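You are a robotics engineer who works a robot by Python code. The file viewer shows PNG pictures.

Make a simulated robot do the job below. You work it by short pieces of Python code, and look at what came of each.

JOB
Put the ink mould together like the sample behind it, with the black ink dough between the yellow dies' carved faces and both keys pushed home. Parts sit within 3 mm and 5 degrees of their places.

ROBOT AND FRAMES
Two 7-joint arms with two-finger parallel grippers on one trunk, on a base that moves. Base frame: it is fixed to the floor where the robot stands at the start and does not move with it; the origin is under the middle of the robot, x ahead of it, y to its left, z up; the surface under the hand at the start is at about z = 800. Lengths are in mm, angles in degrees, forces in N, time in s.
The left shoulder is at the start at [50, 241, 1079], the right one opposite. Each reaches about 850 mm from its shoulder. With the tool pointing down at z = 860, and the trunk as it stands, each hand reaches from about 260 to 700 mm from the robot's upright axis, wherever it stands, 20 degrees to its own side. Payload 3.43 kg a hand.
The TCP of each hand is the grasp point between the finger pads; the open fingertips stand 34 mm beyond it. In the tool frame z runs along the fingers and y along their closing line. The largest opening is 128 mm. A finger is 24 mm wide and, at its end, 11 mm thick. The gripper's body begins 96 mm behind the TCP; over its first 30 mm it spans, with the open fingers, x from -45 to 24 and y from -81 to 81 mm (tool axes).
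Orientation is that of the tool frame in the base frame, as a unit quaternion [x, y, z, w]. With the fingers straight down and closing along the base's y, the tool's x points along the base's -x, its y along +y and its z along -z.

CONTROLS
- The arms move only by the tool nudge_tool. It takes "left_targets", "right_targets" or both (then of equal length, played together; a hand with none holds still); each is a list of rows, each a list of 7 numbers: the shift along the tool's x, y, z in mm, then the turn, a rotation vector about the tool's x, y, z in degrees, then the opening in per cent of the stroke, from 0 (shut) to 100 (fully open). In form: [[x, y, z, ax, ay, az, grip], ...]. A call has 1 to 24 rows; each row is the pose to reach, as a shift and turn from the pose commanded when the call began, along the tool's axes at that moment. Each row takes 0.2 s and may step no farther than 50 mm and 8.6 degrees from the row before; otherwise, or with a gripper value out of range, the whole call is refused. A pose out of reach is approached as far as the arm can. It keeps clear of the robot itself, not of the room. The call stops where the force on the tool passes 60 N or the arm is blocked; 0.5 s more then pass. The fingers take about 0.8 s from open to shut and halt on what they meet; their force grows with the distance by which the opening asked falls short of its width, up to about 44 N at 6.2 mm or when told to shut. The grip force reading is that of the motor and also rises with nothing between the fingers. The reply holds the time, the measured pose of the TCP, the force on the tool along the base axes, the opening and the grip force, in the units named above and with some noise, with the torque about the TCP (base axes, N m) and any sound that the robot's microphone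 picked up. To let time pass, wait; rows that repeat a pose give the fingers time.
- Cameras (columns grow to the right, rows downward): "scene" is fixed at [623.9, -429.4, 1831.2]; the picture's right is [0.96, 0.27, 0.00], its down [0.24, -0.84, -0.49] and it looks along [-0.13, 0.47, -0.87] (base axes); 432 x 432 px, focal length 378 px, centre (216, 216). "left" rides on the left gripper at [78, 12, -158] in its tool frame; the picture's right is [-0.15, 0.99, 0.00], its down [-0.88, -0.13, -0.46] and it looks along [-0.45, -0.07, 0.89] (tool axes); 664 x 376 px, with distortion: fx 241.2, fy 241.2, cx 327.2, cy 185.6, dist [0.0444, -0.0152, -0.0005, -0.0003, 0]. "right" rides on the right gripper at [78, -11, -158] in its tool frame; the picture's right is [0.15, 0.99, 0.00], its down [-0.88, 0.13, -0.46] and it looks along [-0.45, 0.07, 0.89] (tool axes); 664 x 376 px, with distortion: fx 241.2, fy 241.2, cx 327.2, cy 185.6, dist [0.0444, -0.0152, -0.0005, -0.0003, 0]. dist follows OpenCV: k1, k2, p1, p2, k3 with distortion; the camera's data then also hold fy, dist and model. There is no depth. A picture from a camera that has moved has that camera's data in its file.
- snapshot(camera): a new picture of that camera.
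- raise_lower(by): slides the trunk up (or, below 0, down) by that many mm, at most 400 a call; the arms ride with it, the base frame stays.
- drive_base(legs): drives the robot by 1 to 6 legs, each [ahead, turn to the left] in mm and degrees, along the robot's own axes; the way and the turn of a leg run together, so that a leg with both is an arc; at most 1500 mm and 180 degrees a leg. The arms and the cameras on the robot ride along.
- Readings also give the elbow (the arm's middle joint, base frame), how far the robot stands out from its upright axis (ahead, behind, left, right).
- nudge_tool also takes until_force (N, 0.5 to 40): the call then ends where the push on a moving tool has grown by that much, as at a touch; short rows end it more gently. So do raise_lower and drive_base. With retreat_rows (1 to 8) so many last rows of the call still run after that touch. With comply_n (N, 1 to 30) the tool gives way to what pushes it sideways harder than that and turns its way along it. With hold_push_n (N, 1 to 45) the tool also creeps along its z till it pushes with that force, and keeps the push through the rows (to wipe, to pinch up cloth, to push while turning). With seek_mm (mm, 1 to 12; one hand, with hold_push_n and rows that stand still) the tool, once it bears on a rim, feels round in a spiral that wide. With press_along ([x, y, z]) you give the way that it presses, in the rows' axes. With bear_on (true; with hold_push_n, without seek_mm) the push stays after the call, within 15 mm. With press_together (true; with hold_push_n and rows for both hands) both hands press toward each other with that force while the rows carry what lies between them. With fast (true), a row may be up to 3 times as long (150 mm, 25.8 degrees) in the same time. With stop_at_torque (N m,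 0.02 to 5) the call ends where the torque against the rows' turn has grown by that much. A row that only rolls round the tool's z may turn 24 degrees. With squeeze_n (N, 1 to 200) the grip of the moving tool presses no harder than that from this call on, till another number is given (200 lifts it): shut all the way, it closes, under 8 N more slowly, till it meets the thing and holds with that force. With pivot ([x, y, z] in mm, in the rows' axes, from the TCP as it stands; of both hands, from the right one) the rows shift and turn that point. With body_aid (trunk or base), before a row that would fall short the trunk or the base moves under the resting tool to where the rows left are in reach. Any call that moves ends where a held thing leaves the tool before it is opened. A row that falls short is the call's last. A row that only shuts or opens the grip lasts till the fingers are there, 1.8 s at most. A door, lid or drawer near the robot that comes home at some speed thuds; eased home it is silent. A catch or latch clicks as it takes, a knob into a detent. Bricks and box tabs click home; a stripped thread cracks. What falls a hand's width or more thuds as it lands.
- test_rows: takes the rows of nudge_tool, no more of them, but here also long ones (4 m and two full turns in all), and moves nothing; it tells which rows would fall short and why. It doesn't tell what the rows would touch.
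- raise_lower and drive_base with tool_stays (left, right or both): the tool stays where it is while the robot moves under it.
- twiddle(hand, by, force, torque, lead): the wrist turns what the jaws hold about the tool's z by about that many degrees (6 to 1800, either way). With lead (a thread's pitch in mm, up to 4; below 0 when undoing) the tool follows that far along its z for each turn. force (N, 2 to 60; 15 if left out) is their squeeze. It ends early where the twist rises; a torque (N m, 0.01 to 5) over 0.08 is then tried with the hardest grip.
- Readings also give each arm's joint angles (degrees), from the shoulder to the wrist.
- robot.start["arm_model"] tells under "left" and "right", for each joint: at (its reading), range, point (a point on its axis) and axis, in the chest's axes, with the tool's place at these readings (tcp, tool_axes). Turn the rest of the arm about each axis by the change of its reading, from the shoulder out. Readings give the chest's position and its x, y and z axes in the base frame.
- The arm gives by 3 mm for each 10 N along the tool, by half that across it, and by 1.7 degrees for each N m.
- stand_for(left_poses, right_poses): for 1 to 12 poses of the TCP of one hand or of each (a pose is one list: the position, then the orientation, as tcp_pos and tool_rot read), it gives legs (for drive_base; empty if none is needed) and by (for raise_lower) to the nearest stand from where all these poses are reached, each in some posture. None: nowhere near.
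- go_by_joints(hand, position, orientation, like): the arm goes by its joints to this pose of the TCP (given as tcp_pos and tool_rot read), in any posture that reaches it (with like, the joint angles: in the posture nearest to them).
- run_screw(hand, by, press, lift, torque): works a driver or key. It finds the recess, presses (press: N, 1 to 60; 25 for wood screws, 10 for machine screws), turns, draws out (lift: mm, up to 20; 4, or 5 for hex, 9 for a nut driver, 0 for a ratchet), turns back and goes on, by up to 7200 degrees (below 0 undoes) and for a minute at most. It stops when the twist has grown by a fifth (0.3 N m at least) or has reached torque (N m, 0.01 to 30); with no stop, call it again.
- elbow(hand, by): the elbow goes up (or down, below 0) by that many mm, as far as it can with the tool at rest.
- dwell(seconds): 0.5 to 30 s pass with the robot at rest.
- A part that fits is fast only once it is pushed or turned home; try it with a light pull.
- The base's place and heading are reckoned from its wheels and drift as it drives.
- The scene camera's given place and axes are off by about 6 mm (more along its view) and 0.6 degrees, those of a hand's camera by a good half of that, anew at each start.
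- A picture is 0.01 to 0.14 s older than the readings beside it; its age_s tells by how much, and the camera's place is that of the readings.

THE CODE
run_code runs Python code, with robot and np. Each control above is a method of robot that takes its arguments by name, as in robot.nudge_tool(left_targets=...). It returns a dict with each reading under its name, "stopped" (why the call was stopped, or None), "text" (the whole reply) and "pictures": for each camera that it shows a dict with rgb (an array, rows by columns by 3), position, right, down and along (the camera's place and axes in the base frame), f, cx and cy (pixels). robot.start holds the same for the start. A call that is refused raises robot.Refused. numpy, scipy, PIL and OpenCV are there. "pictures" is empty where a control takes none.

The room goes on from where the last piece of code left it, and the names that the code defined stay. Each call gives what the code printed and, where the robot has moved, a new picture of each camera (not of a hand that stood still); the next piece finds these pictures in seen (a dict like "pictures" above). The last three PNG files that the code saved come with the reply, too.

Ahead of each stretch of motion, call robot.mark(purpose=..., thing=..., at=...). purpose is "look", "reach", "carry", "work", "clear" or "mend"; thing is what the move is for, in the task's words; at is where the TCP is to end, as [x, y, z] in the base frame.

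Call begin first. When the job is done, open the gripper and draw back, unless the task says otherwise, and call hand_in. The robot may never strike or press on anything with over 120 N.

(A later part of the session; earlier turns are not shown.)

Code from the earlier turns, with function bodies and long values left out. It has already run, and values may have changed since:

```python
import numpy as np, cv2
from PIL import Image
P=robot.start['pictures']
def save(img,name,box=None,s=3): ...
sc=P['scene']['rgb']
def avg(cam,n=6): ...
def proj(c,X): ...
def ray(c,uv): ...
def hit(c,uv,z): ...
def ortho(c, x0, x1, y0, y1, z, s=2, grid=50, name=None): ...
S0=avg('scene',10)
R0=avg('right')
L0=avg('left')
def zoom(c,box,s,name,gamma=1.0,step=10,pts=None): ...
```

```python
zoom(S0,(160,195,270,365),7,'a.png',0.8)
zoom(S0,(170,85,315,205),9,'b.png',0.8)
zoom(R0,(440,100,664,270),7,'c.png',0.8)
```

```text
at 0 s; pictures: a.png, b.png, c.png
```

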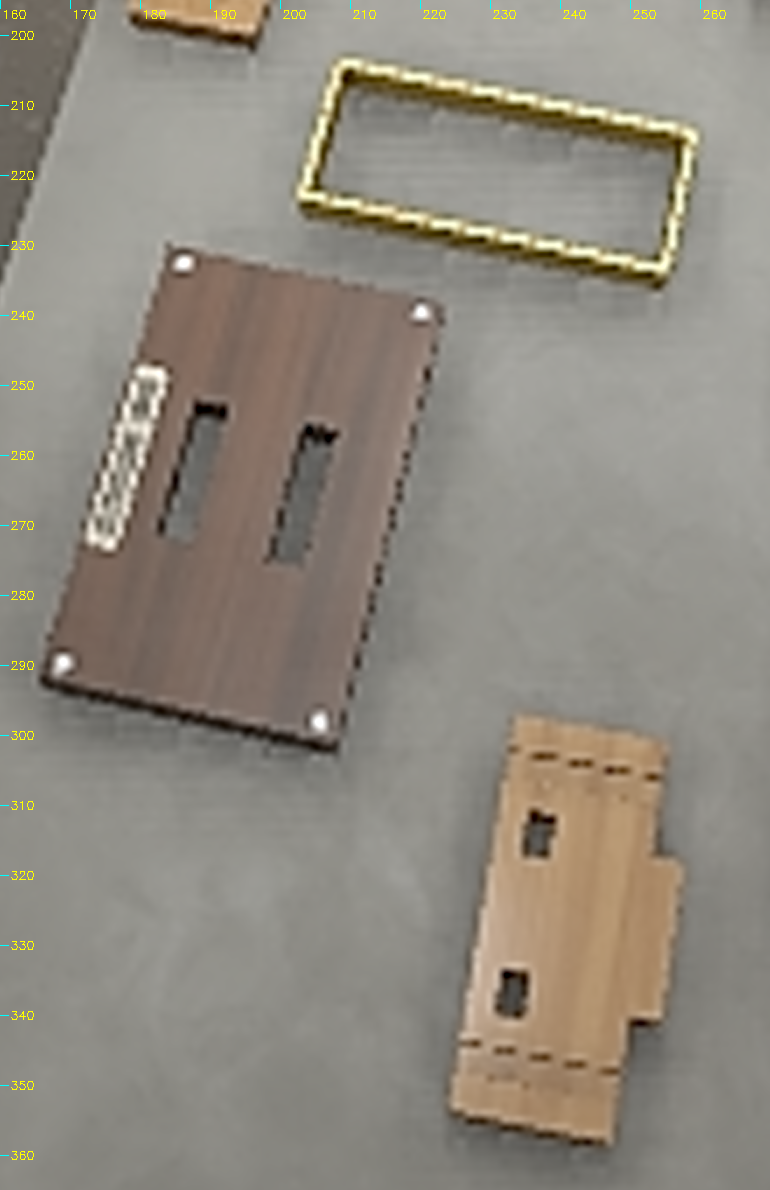

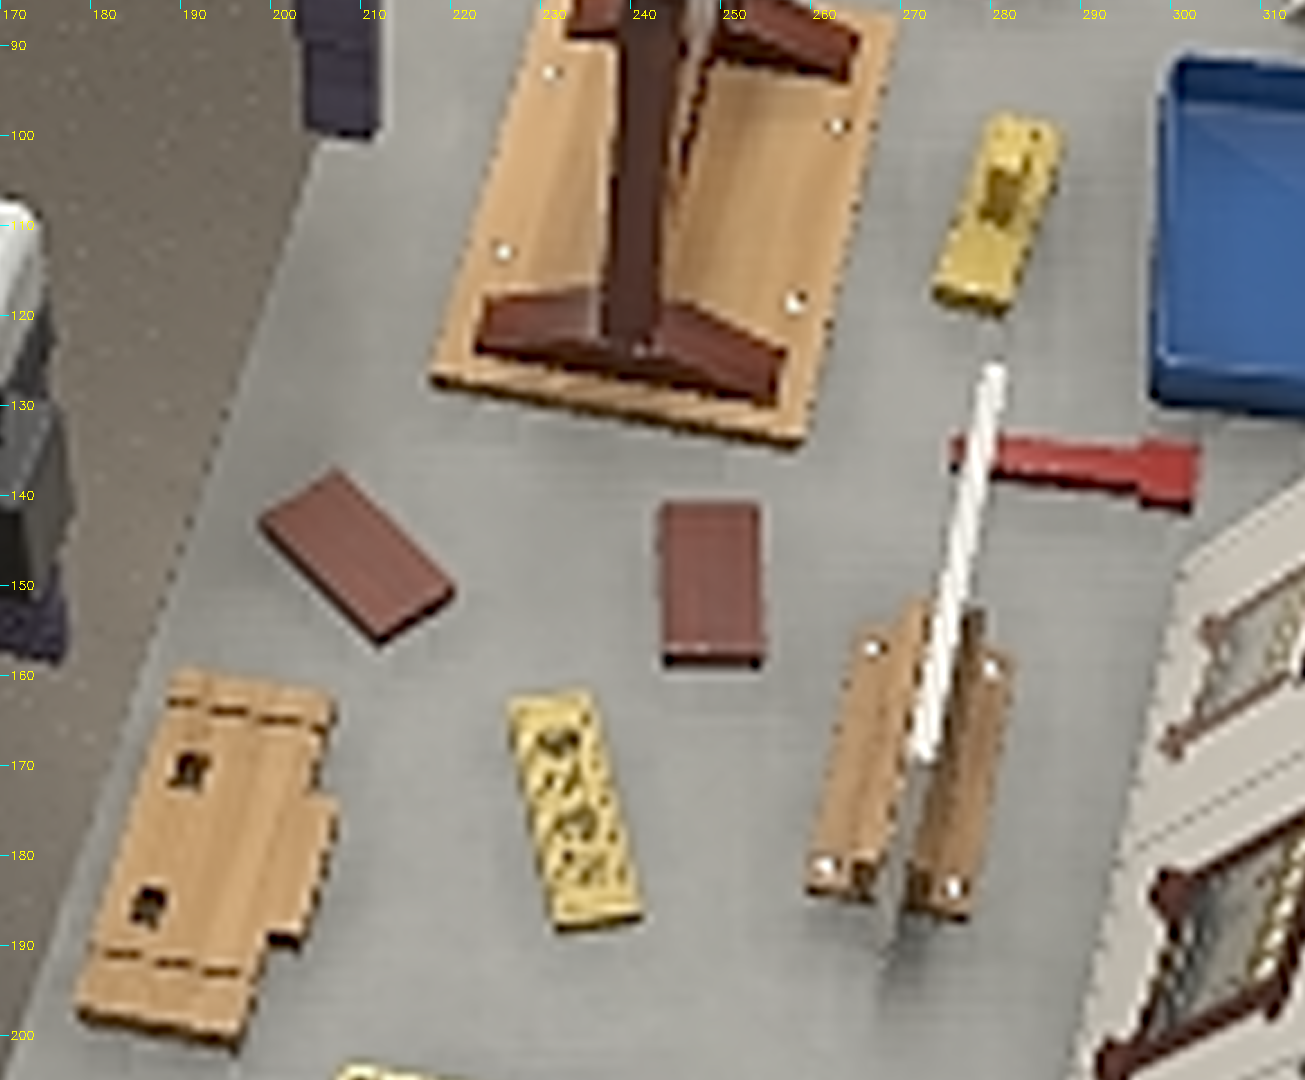

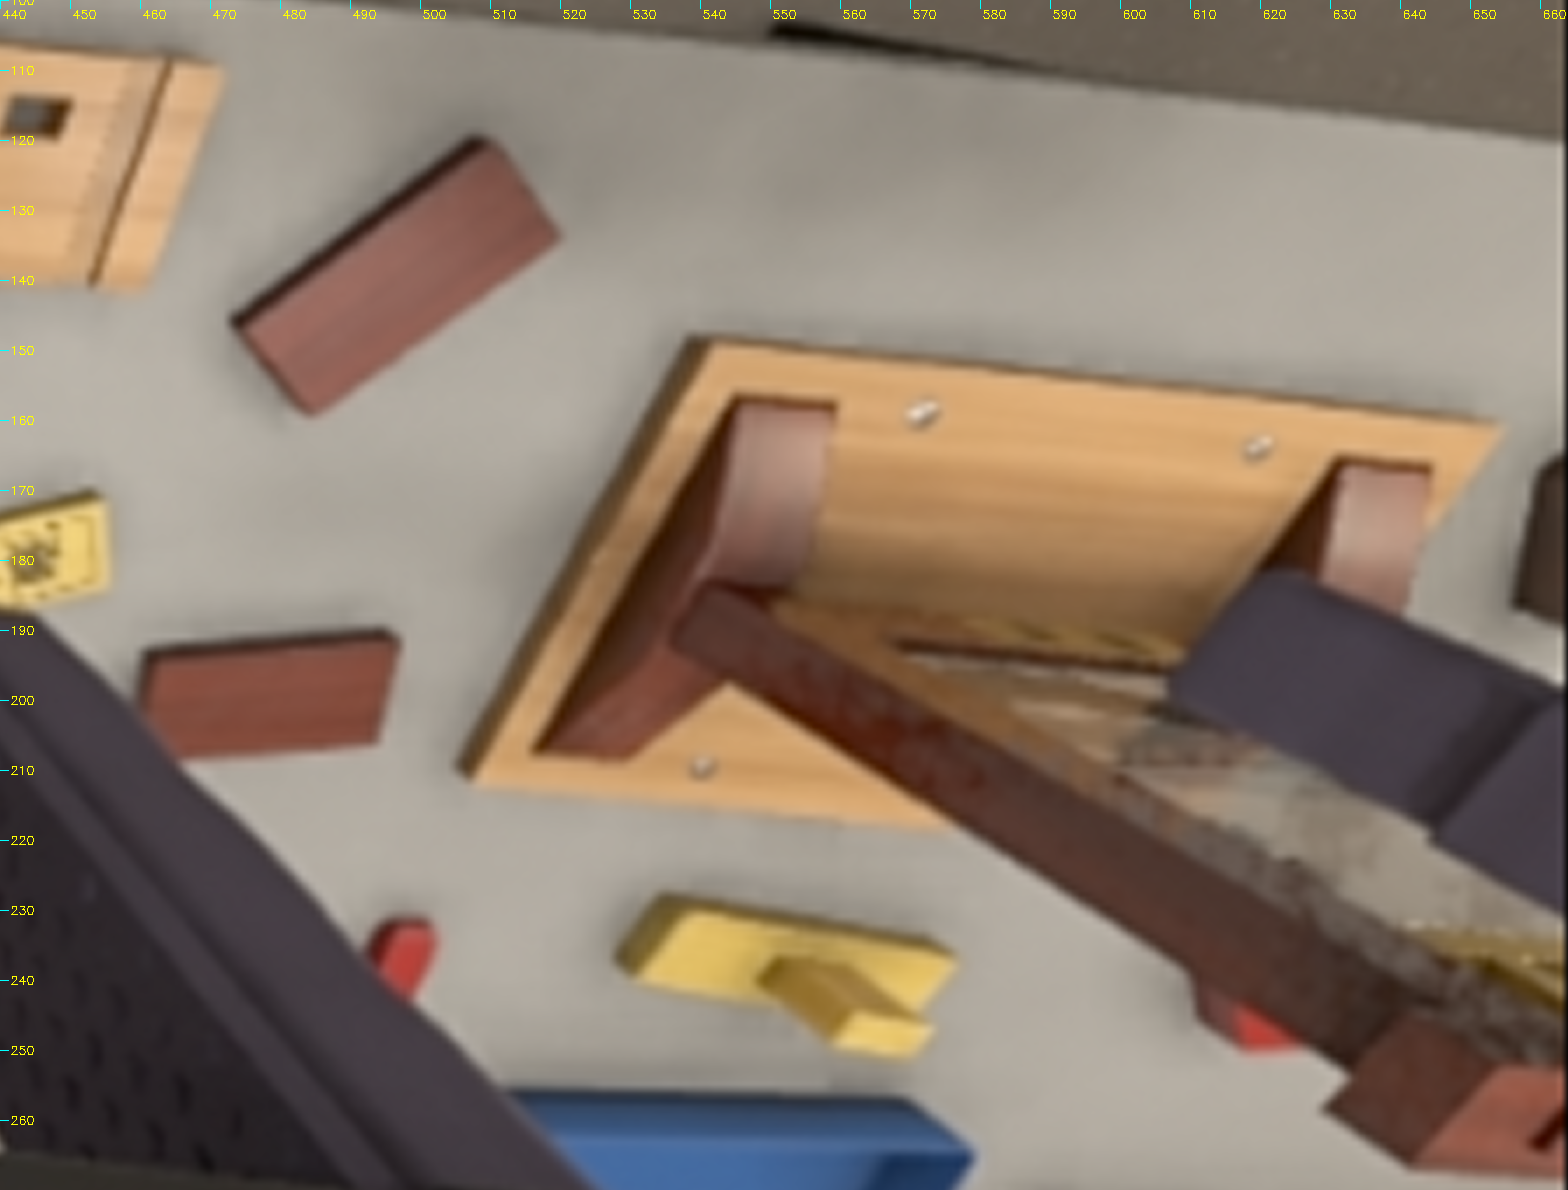

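```python
from scipy.spatial.transform import Rotation as Rot
from scipy.optimize import least_squares
def zp(box,s): return lambda x,y:(box[0]+x/s,box[1]+y/s)
sa=zp((160,195),7); sb=zp((170,85),9); ss=zp((268,255),12); ra=zp((210,90),6); rb=zp((440,100),7); la=zp((0,90),4.5)
obs={
'scrNL':dict(S=sa(184,263),R=ra(673,226),L=la(408,342)),
'scrFL':dict(S=sa(421,312),R=ra(641,524),L=la(565,565)),
'scrNR':dict(S=sa(63,663),R=ra(83,158)),
'scrFR':dict(S=sa(319,721),L=la(175,631)),
'c1hL':dict(S=sb(189,771),R=ra(1410,161),L=la(928,119)),
'c1hR':dict(S=sb(148,905),R=ra(1217,143),L=la(769,151)),
'c2hL':dict(S=sa(539,833),R=ra(67,692),L=la(277,786)),
'c2hR':dict(S=sa(512,993),L=la(167,806)),
'e1a':dict(S=sb(337,468),R=rb(563,237),L=la(1366,90)),
'e1b':dict(S=sb(258,519),R=rb(494,141),L=la(1269,36)),
'e1c':dict(S=sb(378,637),R=rb(239,325),L=la(1194,216)),
'e1d':dict(S=sb(456,587),R=rb(311,417),L=la(1284,263)),
'e2a':dict(S=sb(660,503),R=rb(401,640),L=la(1464,391)),
'e2b':dict(S=sb(759,502),R=rb(379,742),L=la(1500,464)),
'e2c':dict(S=sb(662,652),R=rb(156,661),L=la(1307,453)),
'e2d':dict(S=sb(765,650),L=la(1346,524)),
'scrA':dict(S=sb(503,251),R=rb(922,413)),
'scrB':dict(S=sb(549,72),R=rb(1257,447)),
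'scrC':dict(S=sb(794,302),R=rb(703,766)),
'scrD':dict(S=sb(826,866),L=la(1181,621)),
'scrE':dict(S=sb(872,647),L=la(1395,587)),
'smpNR':dict(S=ss(123,902),L=la(387,957)),
'hoopNL':dict(S=sa(342,64),R=ra(991,391)),
'hoopNR':dict(S=sa(303,199),R=ra(787,371),L=la(584,422)),
'hoopFR':dict(S=sa(667,269),R=ra(734,766)),
'hoopFL':dict(S=sa(692,134),R=ra(909,777)),
}
def adj(c,p):
    q=dict(c); R=Rot.from_rotvec(np.radians(p[3:6])).as_matrix()
    q['position']=c['position']+p[:3]
    M=np.stack([c['right'],c['down'],c['along']],1); u,_,vt=np.linalg.svd(M); M=R@(u@vt)
    q['right'],q['down'],q['along']=M.T; return q
C={'S':S0,'R':R0,'L':L0}
names=list(obs)
def tri(cs,uvs):
    A=np.zeros((3,3));b=np.zeros(3)
    for c,uv in zip(cs,uvs):
        d=ray(c,uv);M=np.eye(3)-np.outer(d,d);A+=M;b+=M@c['position']
    return np.linalg.solve(A,b)
X0=np.array([tri([C[k] for k in obs[n]],list(obs[n].values())) for n in names])
def res(p):
    cs={k:adj(C[k],p[6*i:6*i+6]) for i,k in enumerate('SRL')}
    X=p[18:].reshape(-1,3); r=[]
    for n,x in zip(names,X):
        for k,uv in obs[n].items(): r+=list((proj(cs[k],x)-uv)/0.35)
    r+=list(p[:6]/[5,5,7,.5,.5,.5])+list(p[6:12]/[2.5,2.5,2.5,.3,.3,.3])+list(p[12:18]/[2.5,2.5,2.5,.3,.3,.3])
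    g=lambda l:(lambda z:list((z-z.mean())/0.3))(np.array([X[names.index(n),2] for n in l]))
    r+=g(['scrNL','scrFL','scrNR','scrFR','smpNR'])+g(['c1hL','c1hR','c2hL','c2hR'])+g([n for n in names if n[0]=='e'])+g([n for n in names if n[0]=='h'])+g(['scrA','scrB','scrC'])
    return np.array(r)
o=least_squares(res,np.r_[np.zeros(18),X0.ravel()],loss='soft_l1')
np.set_printoptions(precision=2,suppress=True,linewidth=150)
print(o.x[:18].reshape(3,6),o.cost)
X=o.x[18:].reshape(-1,3)
for n,x in zip(names,X): print(n,x)
S1,R1,L1=[adj(C[k],o.x[6*i:6*i+6]) for i,k in enumerate('SRL')]
```

```text
[[ 0.94 -3.52  1.06 -0.57 -0.07 -0.72]
 [ 0.56  2.14 -1.74  0.04 -0.01  0.17]
 [-0.82 -0.98  1.52 -0.02 -0.09 -0.05]] 12.337857560130743
scrNL [406.07  25.61 815.83]
scrFL [510.38  29.78 815.71]
scrNR [ 413.07 -154.96  815.77]
scrFR [ 517.51 -151.31  815.82]
c1hL [353.74 248.11 812.11]
c1hR [356.83 188.13 812.1 ]
c2hL [ 610.65 -170.64  812.16]
c2hR [ 614.72 -230.92  812.08]
e1a [365.84 403.84 806.45]
e1b [343.65 373.17 806.33]
e1c [402.21 329.69 806.25]
e1d [424.96 360.06 806.43]
e2a [490.   420.24 806.31]
e2b [526.07 430.44 806.33]
e2c [508.3  350.16 806.34]
e2d [545.2  359.89 806.41]
scrA [399.09 529.61 806.87]
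scrB [394.48 630.06 806.9 ]
scrC [519.02 533.62 806.9 ]
scrD [586.99 273.66 803.96]
scrE [583.02 374.55 804.27]
smpNR [ 725.71 -183.94  815.78]
hoopNL [445.19 138.85 813.37]
hoopNR [448.3   70.1  813.36]
hoopFR [606.93  77.87 813.36]
hoopFL [602.65 145.14 813.33]
at 0 s; pictures: none, as the robot has not moved
```

```python
def orth(c,x0,x1,y0,y1,z,s=5,grid=10,gamma=0.8):
    img=c['f32'] if 'f32' in c else c['rgb'].astype(np.float32)
    xs=x1-np.arange(int((x1-x0)*s))/s; ys=y1-np.arange(int((y1-y0)*s))/s
    X,Y=np.meshgrid(xs,ys,indexing='ij')
    uv=proj(c,np.stack([X,Y,np.full_like(X,z)],-1)).astype(np.float32)
    im=cv2.remap(img,uv[...,0],uv[...,1],cv2.INTER_CUBIC)
    im=(np.clip(im/255,0,1)**gamma*255).astype(np.uint8).copy()
    if grid:
        for x in range(int(np.ceil(x0/grid))*grid,int(x1),grid):
            r=int(round((x1-x)*s)); cv2.line(im,(0,r),(6,r),(0,255,255),1); cv2.putText(im,str(x),(8,r+4),0,0.35,(255,255,0),1)
        for y in range(int(np.ceil(y0/grid))*grid,int(y1),grid):
            r=int(round((y1-y)*s)); cv2.line(im,(r,0),(r,6),(0,255,255),1); cv2.putText(im,str(y),(r-8,18),0,0.35,(255,255,0),1)
    return im
def put(name,*ims,ax=0):
    if ax==0:
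        W=max(i.shape[1] for i in ims); ims=[np.pad(i,((0,0),(0,W-i.shape[1]),(0,0))) for i in ims]
    else:
        H=max(i.shape[0] for i in ims); ims=[np.pad(i,((0,H-i.shape[0]),(0,0),(0,0))) for i in ims]
    Image.fromarray(np.concatenate(ims,ax)).save(name)
put('a.png',orth(R1,320,430,120,320,812,6),orth(L1,320,430,120,320,812,6))
put('b.png',orth(R1,380,540,-180,60,815,4.5),orth(L1,380,540,-180,60,815,4.5))
put('c.png',orth(S1,690,920,-300,40,815,3.5),orth(S1,690,920,-300,40,875,3.5))
```

```text
at 0 s; pictures: a.png, b.png, c.png
```

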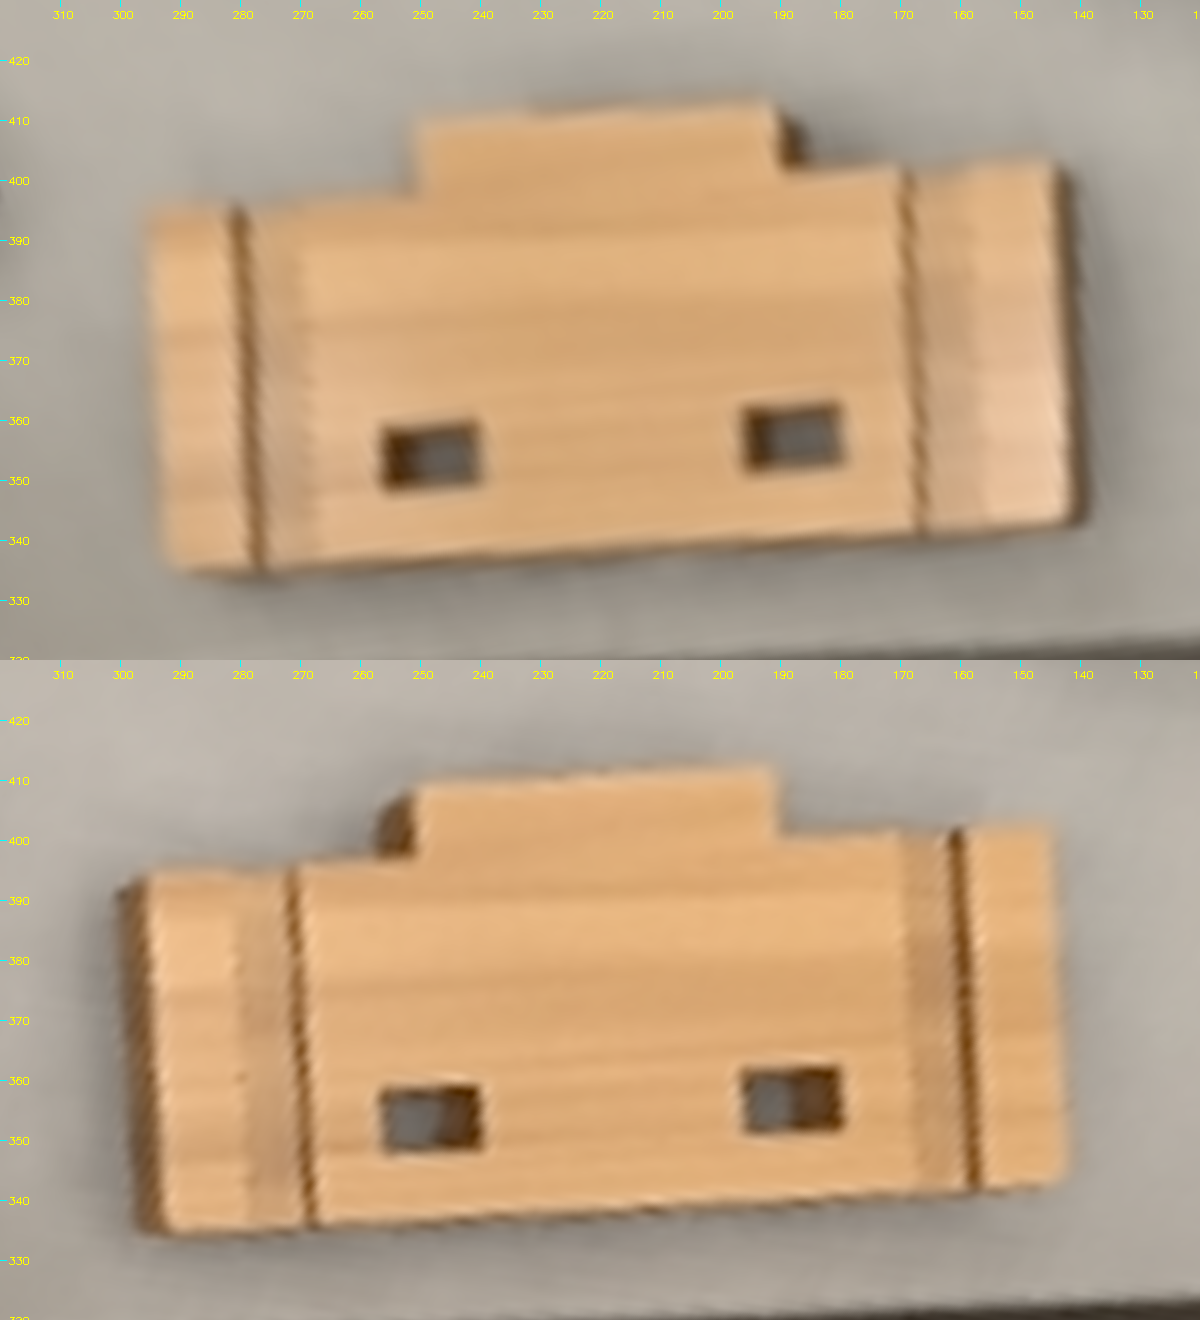

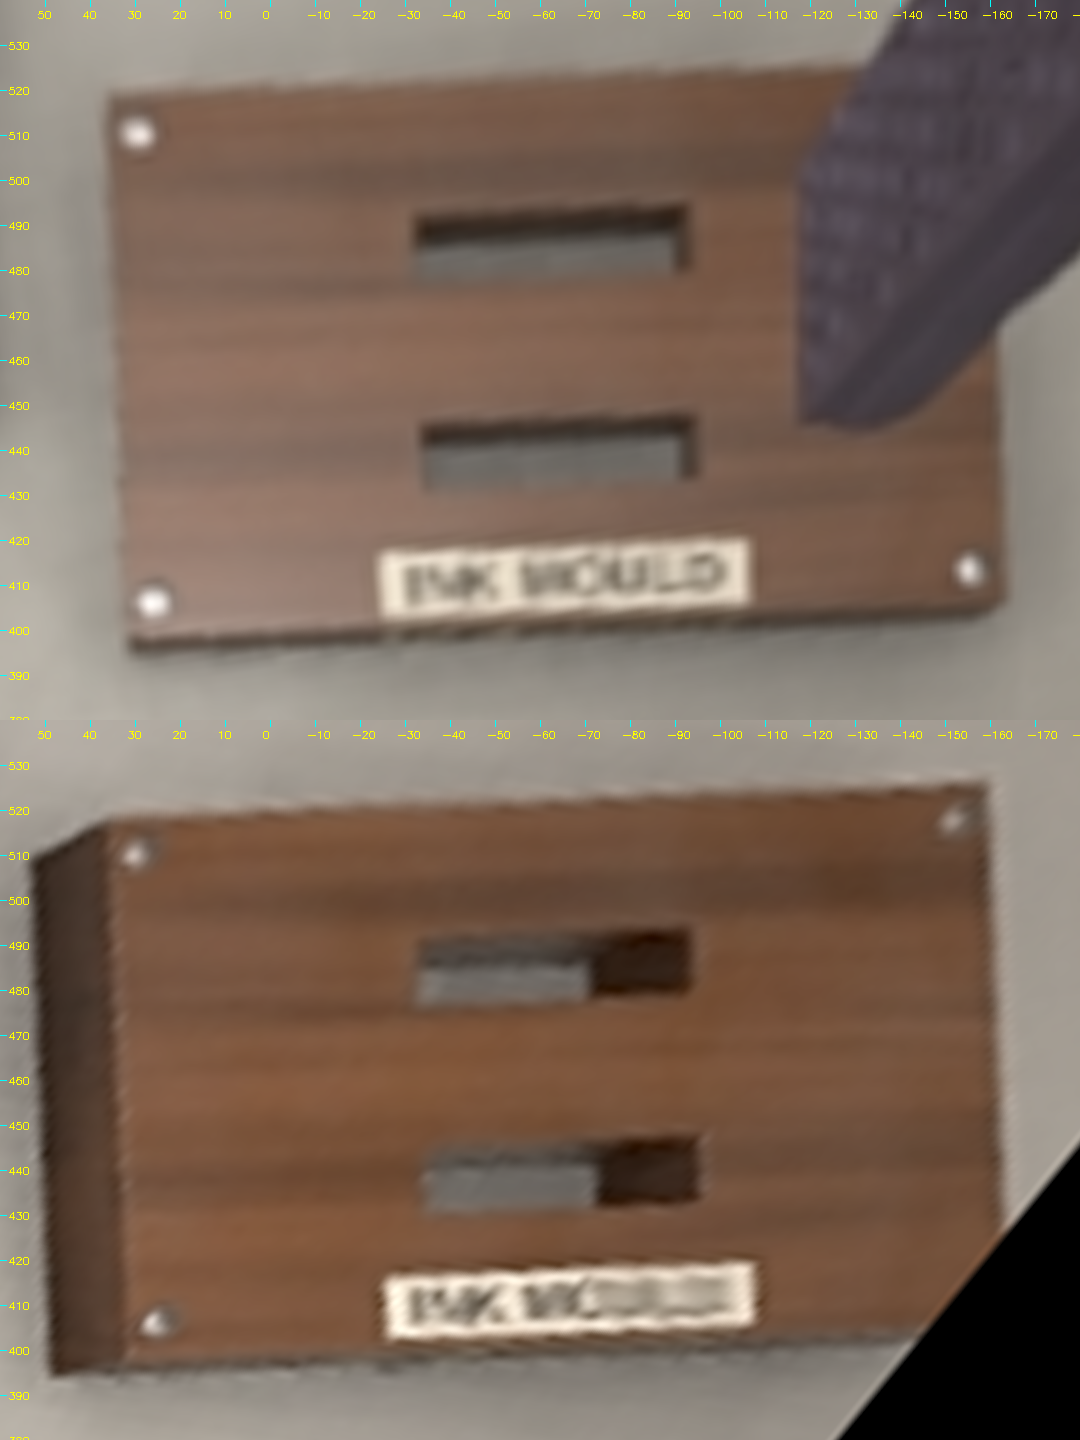

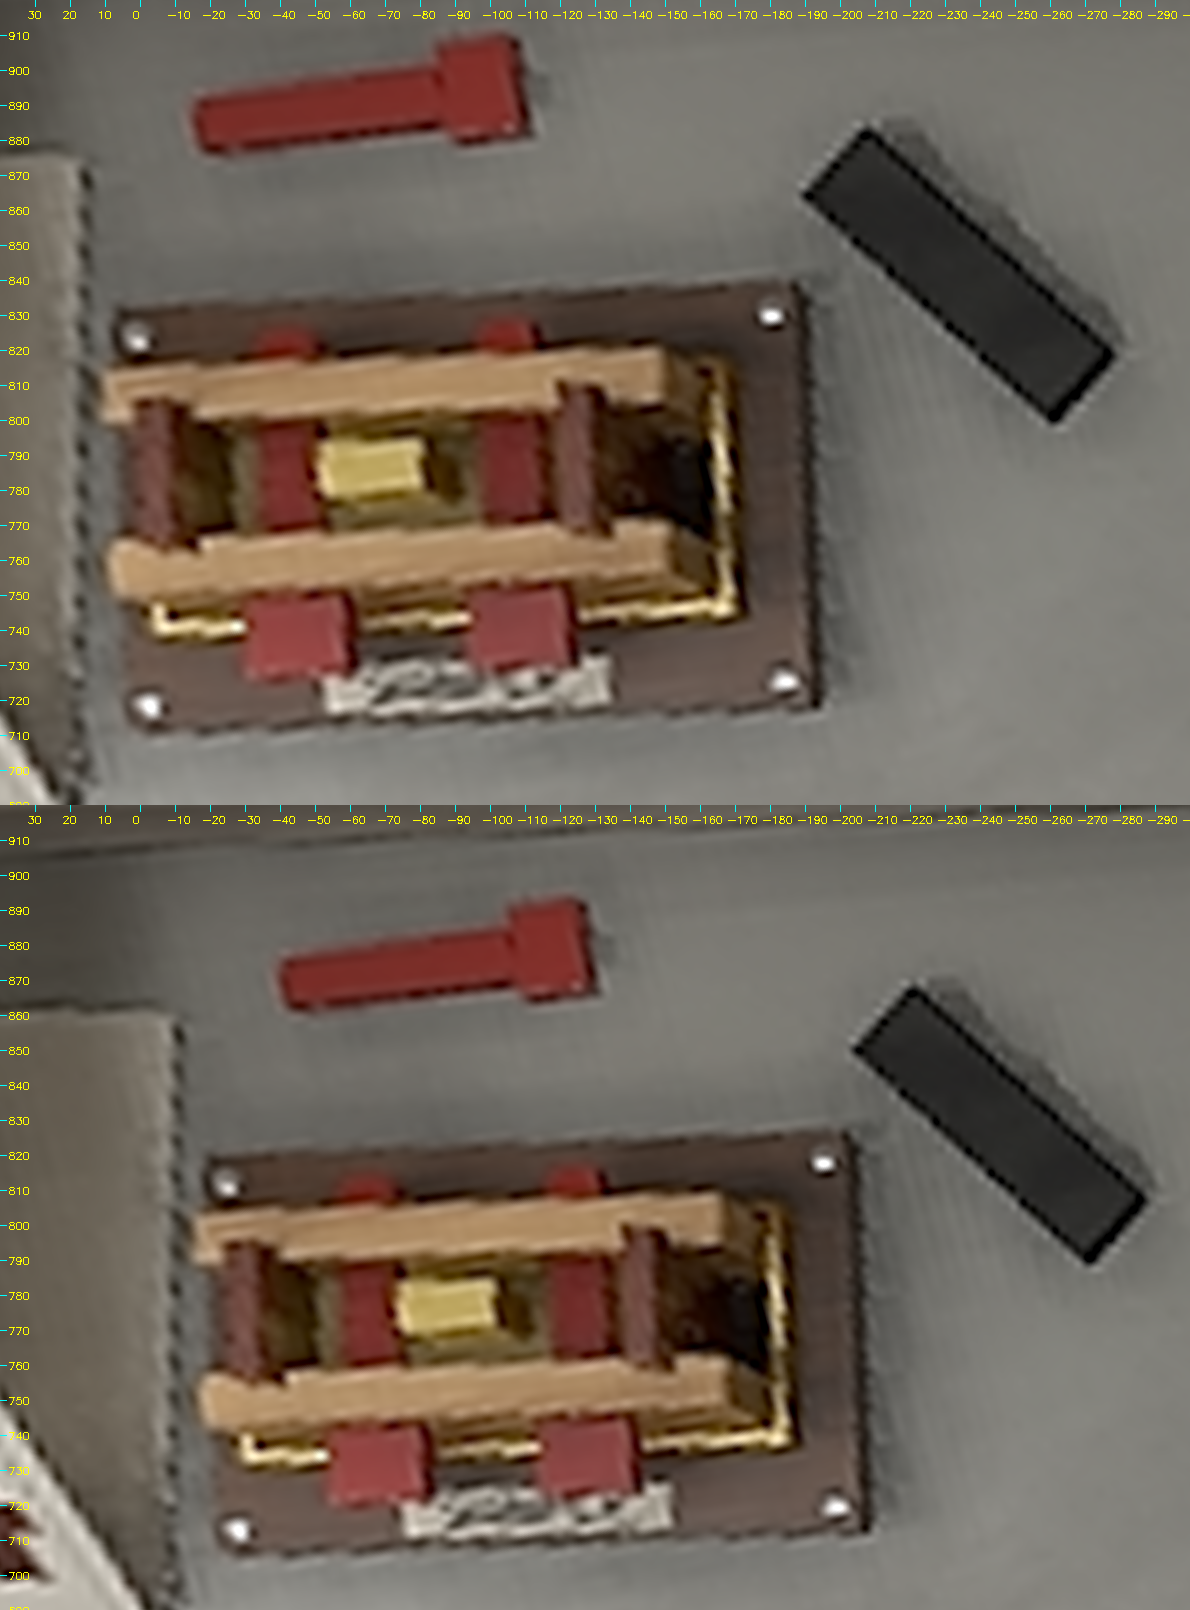

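```python
zoom(S0,(0,0,260,400),3.5,'a.png',0.7,step=20)
put('b.png',orth(S1,320,700,220,680,806,3,grid=20))
put('c.png',orth(R0,0,400,-400,500,60,1.5,grid=50,gamma=0.6),orth(L0,0,400,-400,500,60,1.5,grid=50,gamma=0.6))
def Rdown(yaw=0,tilt=0):
    # fingers down, closing along y; tilt>0 leans the fingertips ahead (before yaw)
    return Rot.from_euler('z',yaw,degrees=True)*Rot.from_euler('y',-tilt,degrees=True)*Rot.from_quat([0,1,0,0])
for p,R in [([895,-95,840],Rdown(0,0)),([895,-95,840],Rdown(0,30)),([870,-95,830],Rdown(0,45)),([840,-235,835],Rdown(45,0))]:
    print(robot.stand_for(right_poses=[list(p)+list(R.as_quat())])['text'])
```

```text
legs: [[0.0, -26.6], [167.7, 0.0], [0.0, 116.6]]
by: -100.0
legs: [[75.0, 0.0], [0.0, 60.0]]
by: 0.0
legs: [[150.0, 0.0], [0.0, 15.0]]
by: 0.0
legs: [[0.0, -26.6], [167.7, 0.0], [0.0, 116.6]]
by: -100.0
at 0 s; pictures: scene, a.png, b.png, c.png
```

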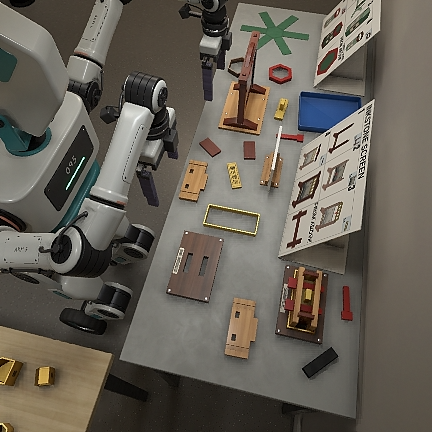

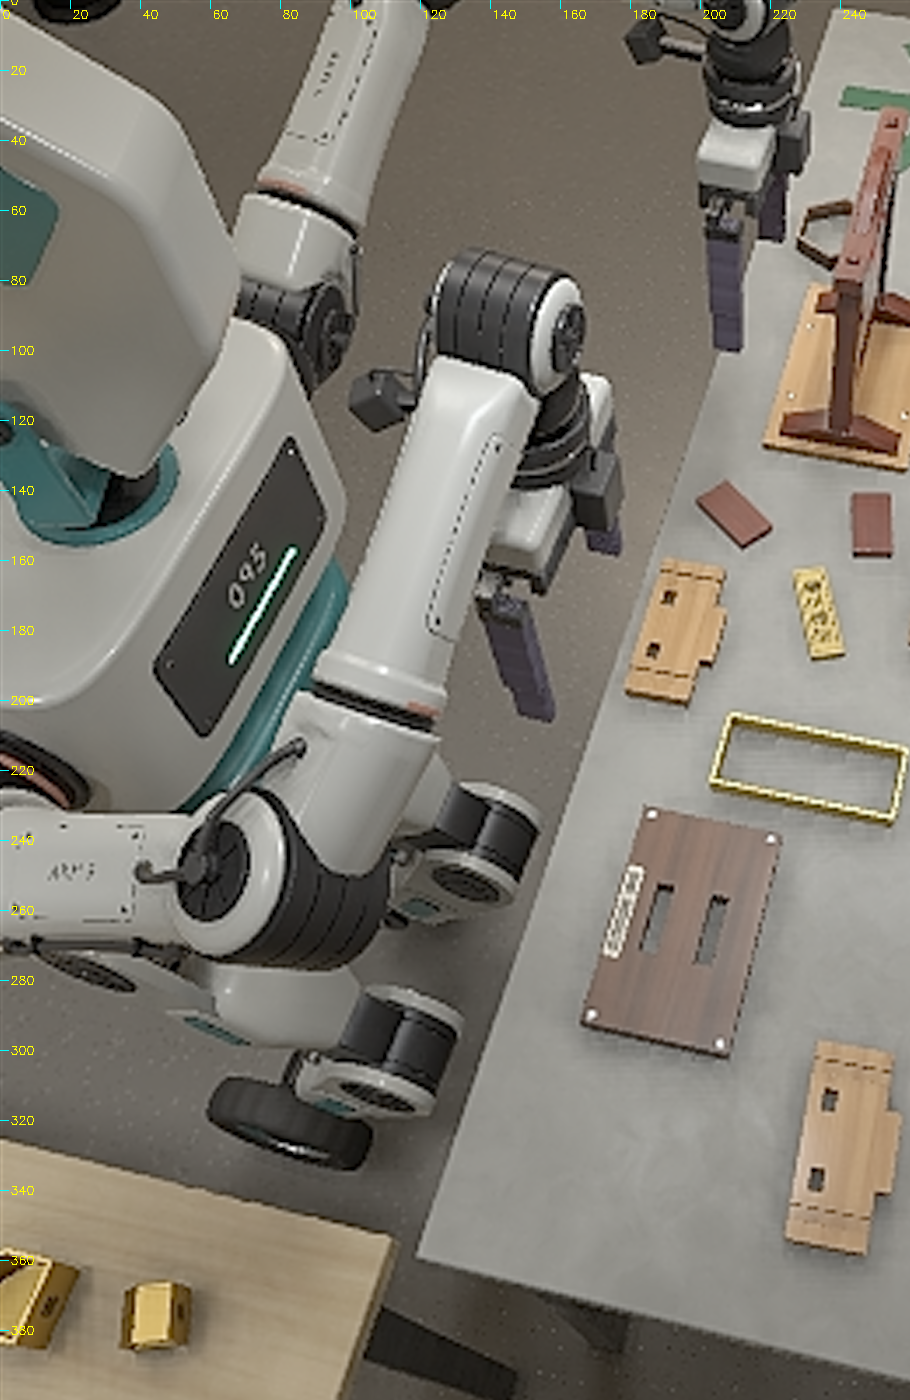

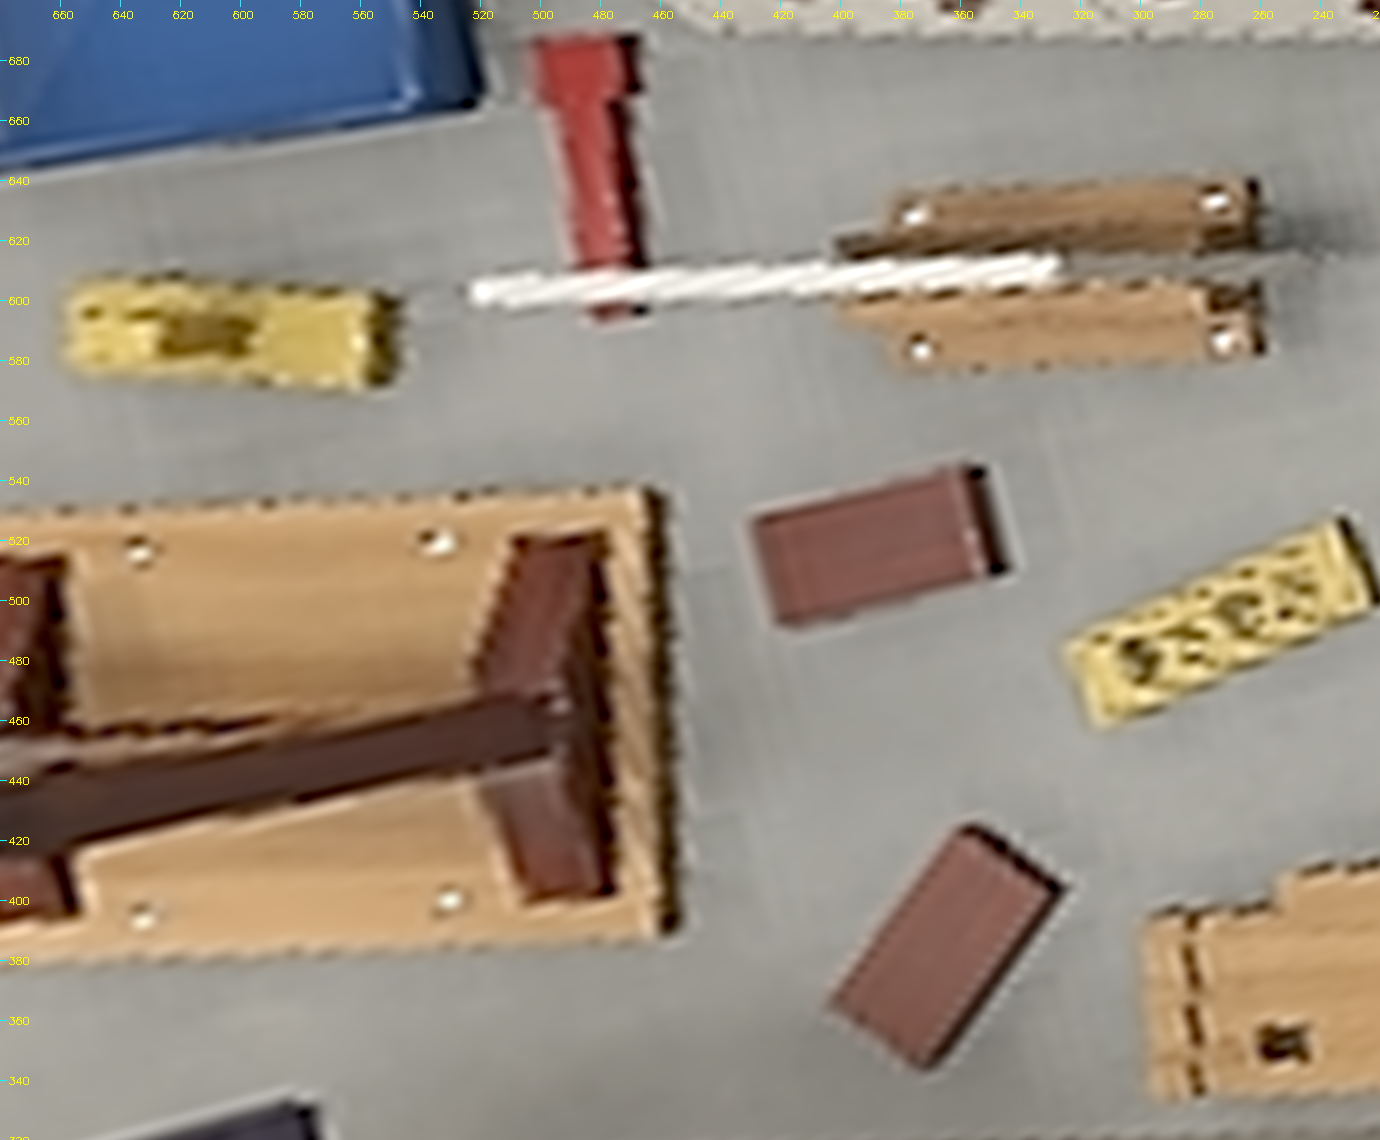

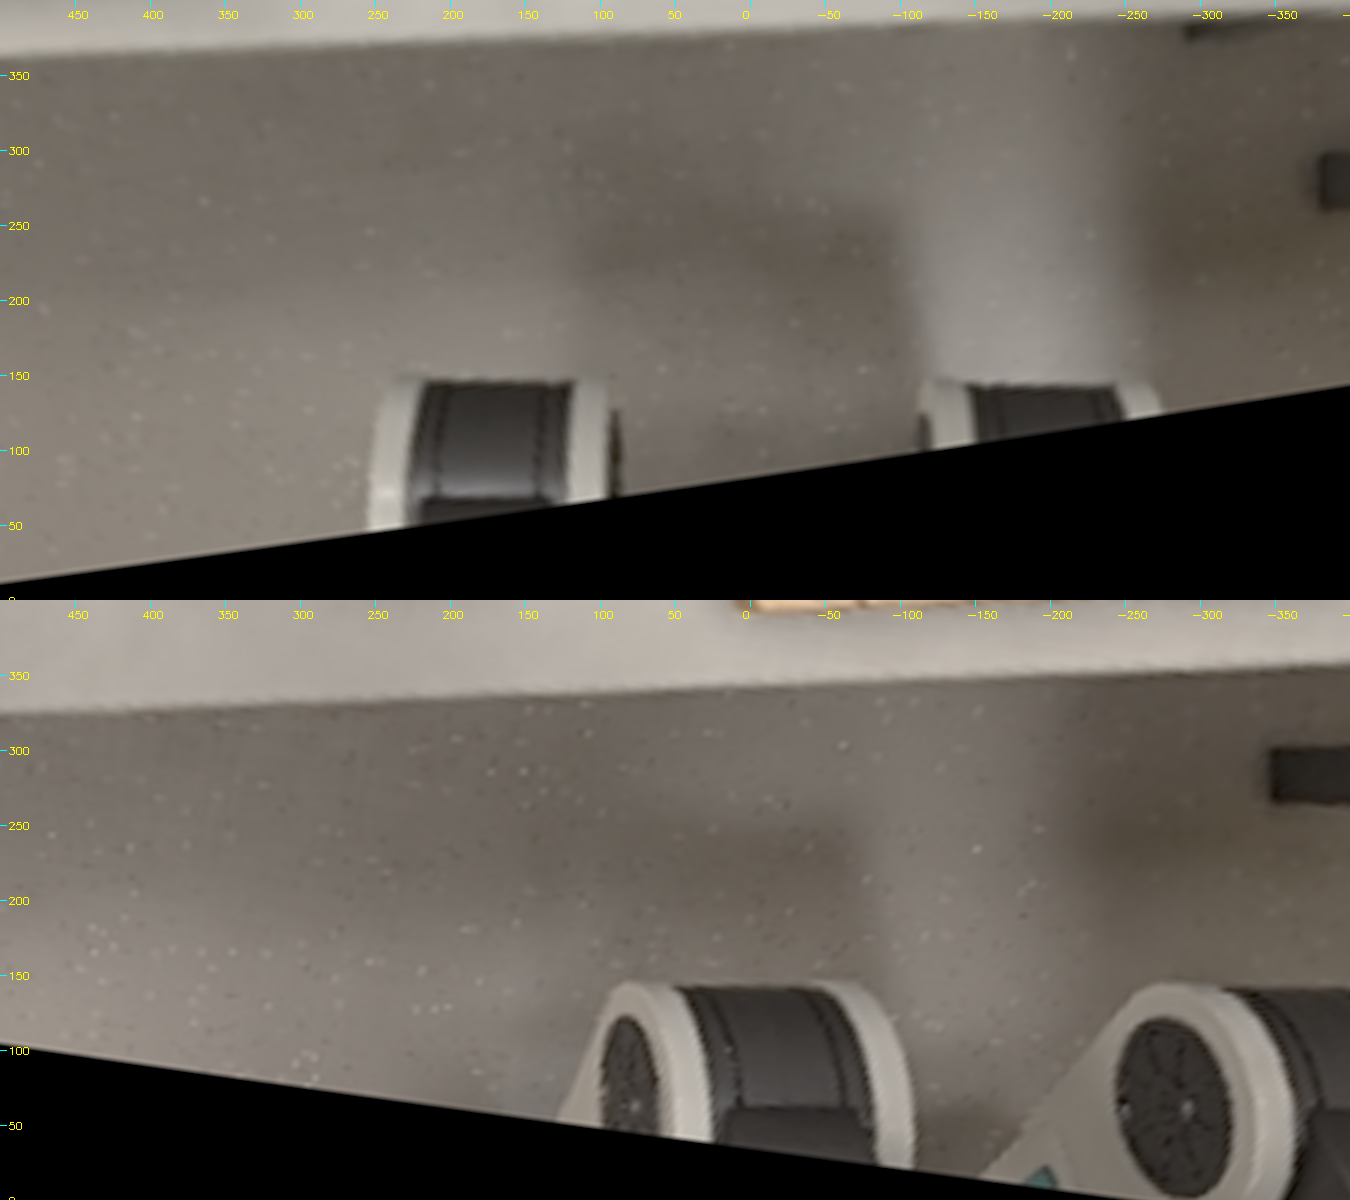

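```python
AM=robot.start['arm_model']
def fk(h,q,full=False):
    m=AM[h]; R=np.eye(3); t=np.zeros(3); pts=[];axs=[]
    for i in range(7):
        a=np.array(m['axis'][i]);a=a/np.linalg.norm(a); p=np.array(m['point'][i])
        pts.append(R@p+t); axs.append(R@a)
        Ri=Rot.from_rotvec(a*np.radians(q[i]-m['at'][i])).as_matrix()
        t=R@(p-Ri@p)+t; R=R@Ri
    T=np.array(m['tool_axes']).T; u,_,vt=np.linalg.svd(T); T=u@vt
    p=R@np.array(m['tcp'])+t; Rt=R@T
    return (p,Rt,np.array(pts),np.array(axs)) if full else (p,Rt)
def ik(h,p,R,q0,chest=(0,0,1079),head=0,it=60,mid=0.0):
    Rc=Rot.from_euler('z',head,degrees=True).as_matrix()
    pt=Rc.T@(np.array(p,float)-chest); Rt=Rc.T@R.as_matrix()
    lim=np.array(AM[h]['range']); q=np.array(q0,float)
    for k in range(it):
        pp,RR,pts,axs=fk(h,q,True)
        e=np.r_[pt-pp,200*Rot.from_matrix(Rt@RR.T).as_rotvec()]
        if np.linalg.norm(e)<0.2: break
        J=np.vstack([np.cross(axs,pp-pts).T,200*axs.T])
        w=np.ones(7)
        for _ in range(3):
            Jw=J*w; dq=np.degrees(w*(Jw.T@np.linalg.solve(Jw@Jw.T+100*np.eye(6),e)))
            bad=((q+dq<lim[:,0]+1)&(dq<0)&(q<lim[:,0]+2))|((q+dq>lim[:,1]-1)&(dq>0)&(q>lim[:,1]-2))
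            if not (bad&(w>0)).any(): break
            w[bad]=0
        dq*=min(1,12/max(1e-9,np.abs(dq).max()))
        q=np.clip(q+dq,lim[:,0]+1,lim[:,1]-1)
    return q,np.linalg.norm(e),(Rc@pts.T).T+chest
rng=np.random.default_rng(0)
def ikall(h,p,R,n=12,**k):
    lim=np.array(AM[h]['range']); out=[]
    for i in range(n):
        q0=AM[h]['at'] if i==0 else lim.mean(1)+rng.uniform(-.35,.35,7)*(lim[:,1]-lim[:,0])
        q,e,pts=ik(h,p,R,q0,**k); out.append((e,q,pts))
    out.sort(key=lambda o:(round(o[0]),-np.min(np.minimum(o[1]-lim[:,0],lim[:,1]-o[1]))))
    return out
print(fk('right',AM['right']['at'])[1], Rot.from_quat(robot.start['right_tool_rot']).as_matrix())
z3=zp((0,0),3.5)
def sym(uvL,uvR,c=S1):
    f=lambda p:np.r_[proj(c,[p[0],p[1],p[2]])-uvL,proj(c,[p[0],-p[1],p[2]])-uvR]
    o=least_squares(f,[150,80,1100]); return o.x,o.fun
print('panel top',sym(z3(291,436),z3(153,668)),'panel bottom',sym(z3(329,525),z3(207,738)))
for n,uv in [('teal',(335,620)),('teal2',(262,770)),('teal3',(300,700))]:
    print(n,[hit(S1,z3(*uv),z) for z in (750,800,850,900,950)])
# obstacles
def vline(c,uv,x=None,y=None):
    d=ray(c,uv); k=0 if x is not None else 1; t=((x if x is not None else y)-c['position'][k])/d[k]; return c['position']+t*d
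print('panel top ends',[hit(S1,sb(925,762),z) for z in (900,920,940)],[hit(S1,sb(994,365),z) for z in (900,920,940)])
print('screen top',[hit(S1,z3(848,272),z) for z in (1000,1020,1040,1060)],[hit(S1,z3(895,112),z) for z in (1000,1020,1040,1060)])
print('card top',[hit(S1,(361,229),z) for z in (950,1000,1050)],[hit(S1,(375,99),z) for z in (950,1000,1050)],'card bottom',hit(S1,(278,257),799),hit(S1,(302,147),799))
print('wall',hit(S1,(357,419),799),hit(S1,(364,230),799),'table corner',hit(S1,(119,358),799))
```

```text
[[-1.  0.  0.]
 [ 0.  1.  0.]
 [-0.  0. -1.]] [[-1.  0.  0.]
 [ 0.  1.  0.]
 [ 0.  0. -1.]]
panel top (array([ 141.64,  100.01, 1128.87]), array([-0.45, -0.26,  0.4 ,  0.23])) panel bottom (array([ 140.89,   97.74, 1034.09]), array([-0.87, -0.47,  0.79,  0.42]))
teal [array([ 26.87, 177.6 , 750.  ]), array([ 54.5 , 149.39, 800.  ]), array([ 82.12, 121.19, 850.  ]), array([109.75,  92.98, 900.  ]), array([137.37,  64.78, 950.  ])]
teal2 [array([ 30.14,   4.52, 750.  ]), array([ 57.62, -15.69, 800.  ]), array([ 85.09, -35.9 , 850.  ]), array([112.56, -56.11, 900.  ]), array([140.04, -76.32, 950.  ])]
teal3 [array([ 32.29,  83.53, 750.  ]), array([ 59.67,  59.67, 800.  ]), array([ 87.04,  35.82, 850.  ]), array([114.42,  11.96, 900.  ]), array([141.79, -11.9 , 950.  ])]
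panel top ends [array([613.66, 256.97, 900.  ]), array([613.9 , 242.17, 920.  ]), array([614.14, 227.37, 940.  ])] [array([604.17, 434.78, 900.  ]), array([604.62, 416.16, 920.  ]), array([605.06, 397.55, 940.  ])]
screen top [array([ 455.04,  504.65, 1000.  ]), array([ 459.12,  482.12, 1020.  ]), array([ 463.2 ,  459.59, 1040.  ]), array([ 467.29,  437.06, 1060.  ])] [array([ 448.36,  733.33, 1000.  ]), array([ 452.6 ,  705.31, 1020.  ]), array([ 456.84,  677.28, 1040.  ]), array([ 461.08,  649.26, 1060.  ])]
card top [array([872.62,  93.79, 950.  ]), array([ 858.58,   63.94, 1000.  ]), array([ 844.54,   34.09, 1050.  ])] [array([876.85, 576.67, 950.  ]), array([ 862.56,  519.46, 1000.  ]), array([ 848.28,  462.24, 1050.  ])] card bottom [687.39  27.14 799.  ] [691.62 452.22 799.  ]
wall [ 948.6  -336.76  799.  ] [924.14 182.86 799.  ] table corner [ 342.85 -356.83  799.  ]
at 0 s; pictures: none, as the robot has not moved
```

```python
zoom(S0,(250,330,432,432),8,'a.png',0.55,step=10)
zoom(S0,(290,0,432,200),6,'b.png',0.55,step=10)
```

```text
at 0 s; pictures: a.png, b.png
```

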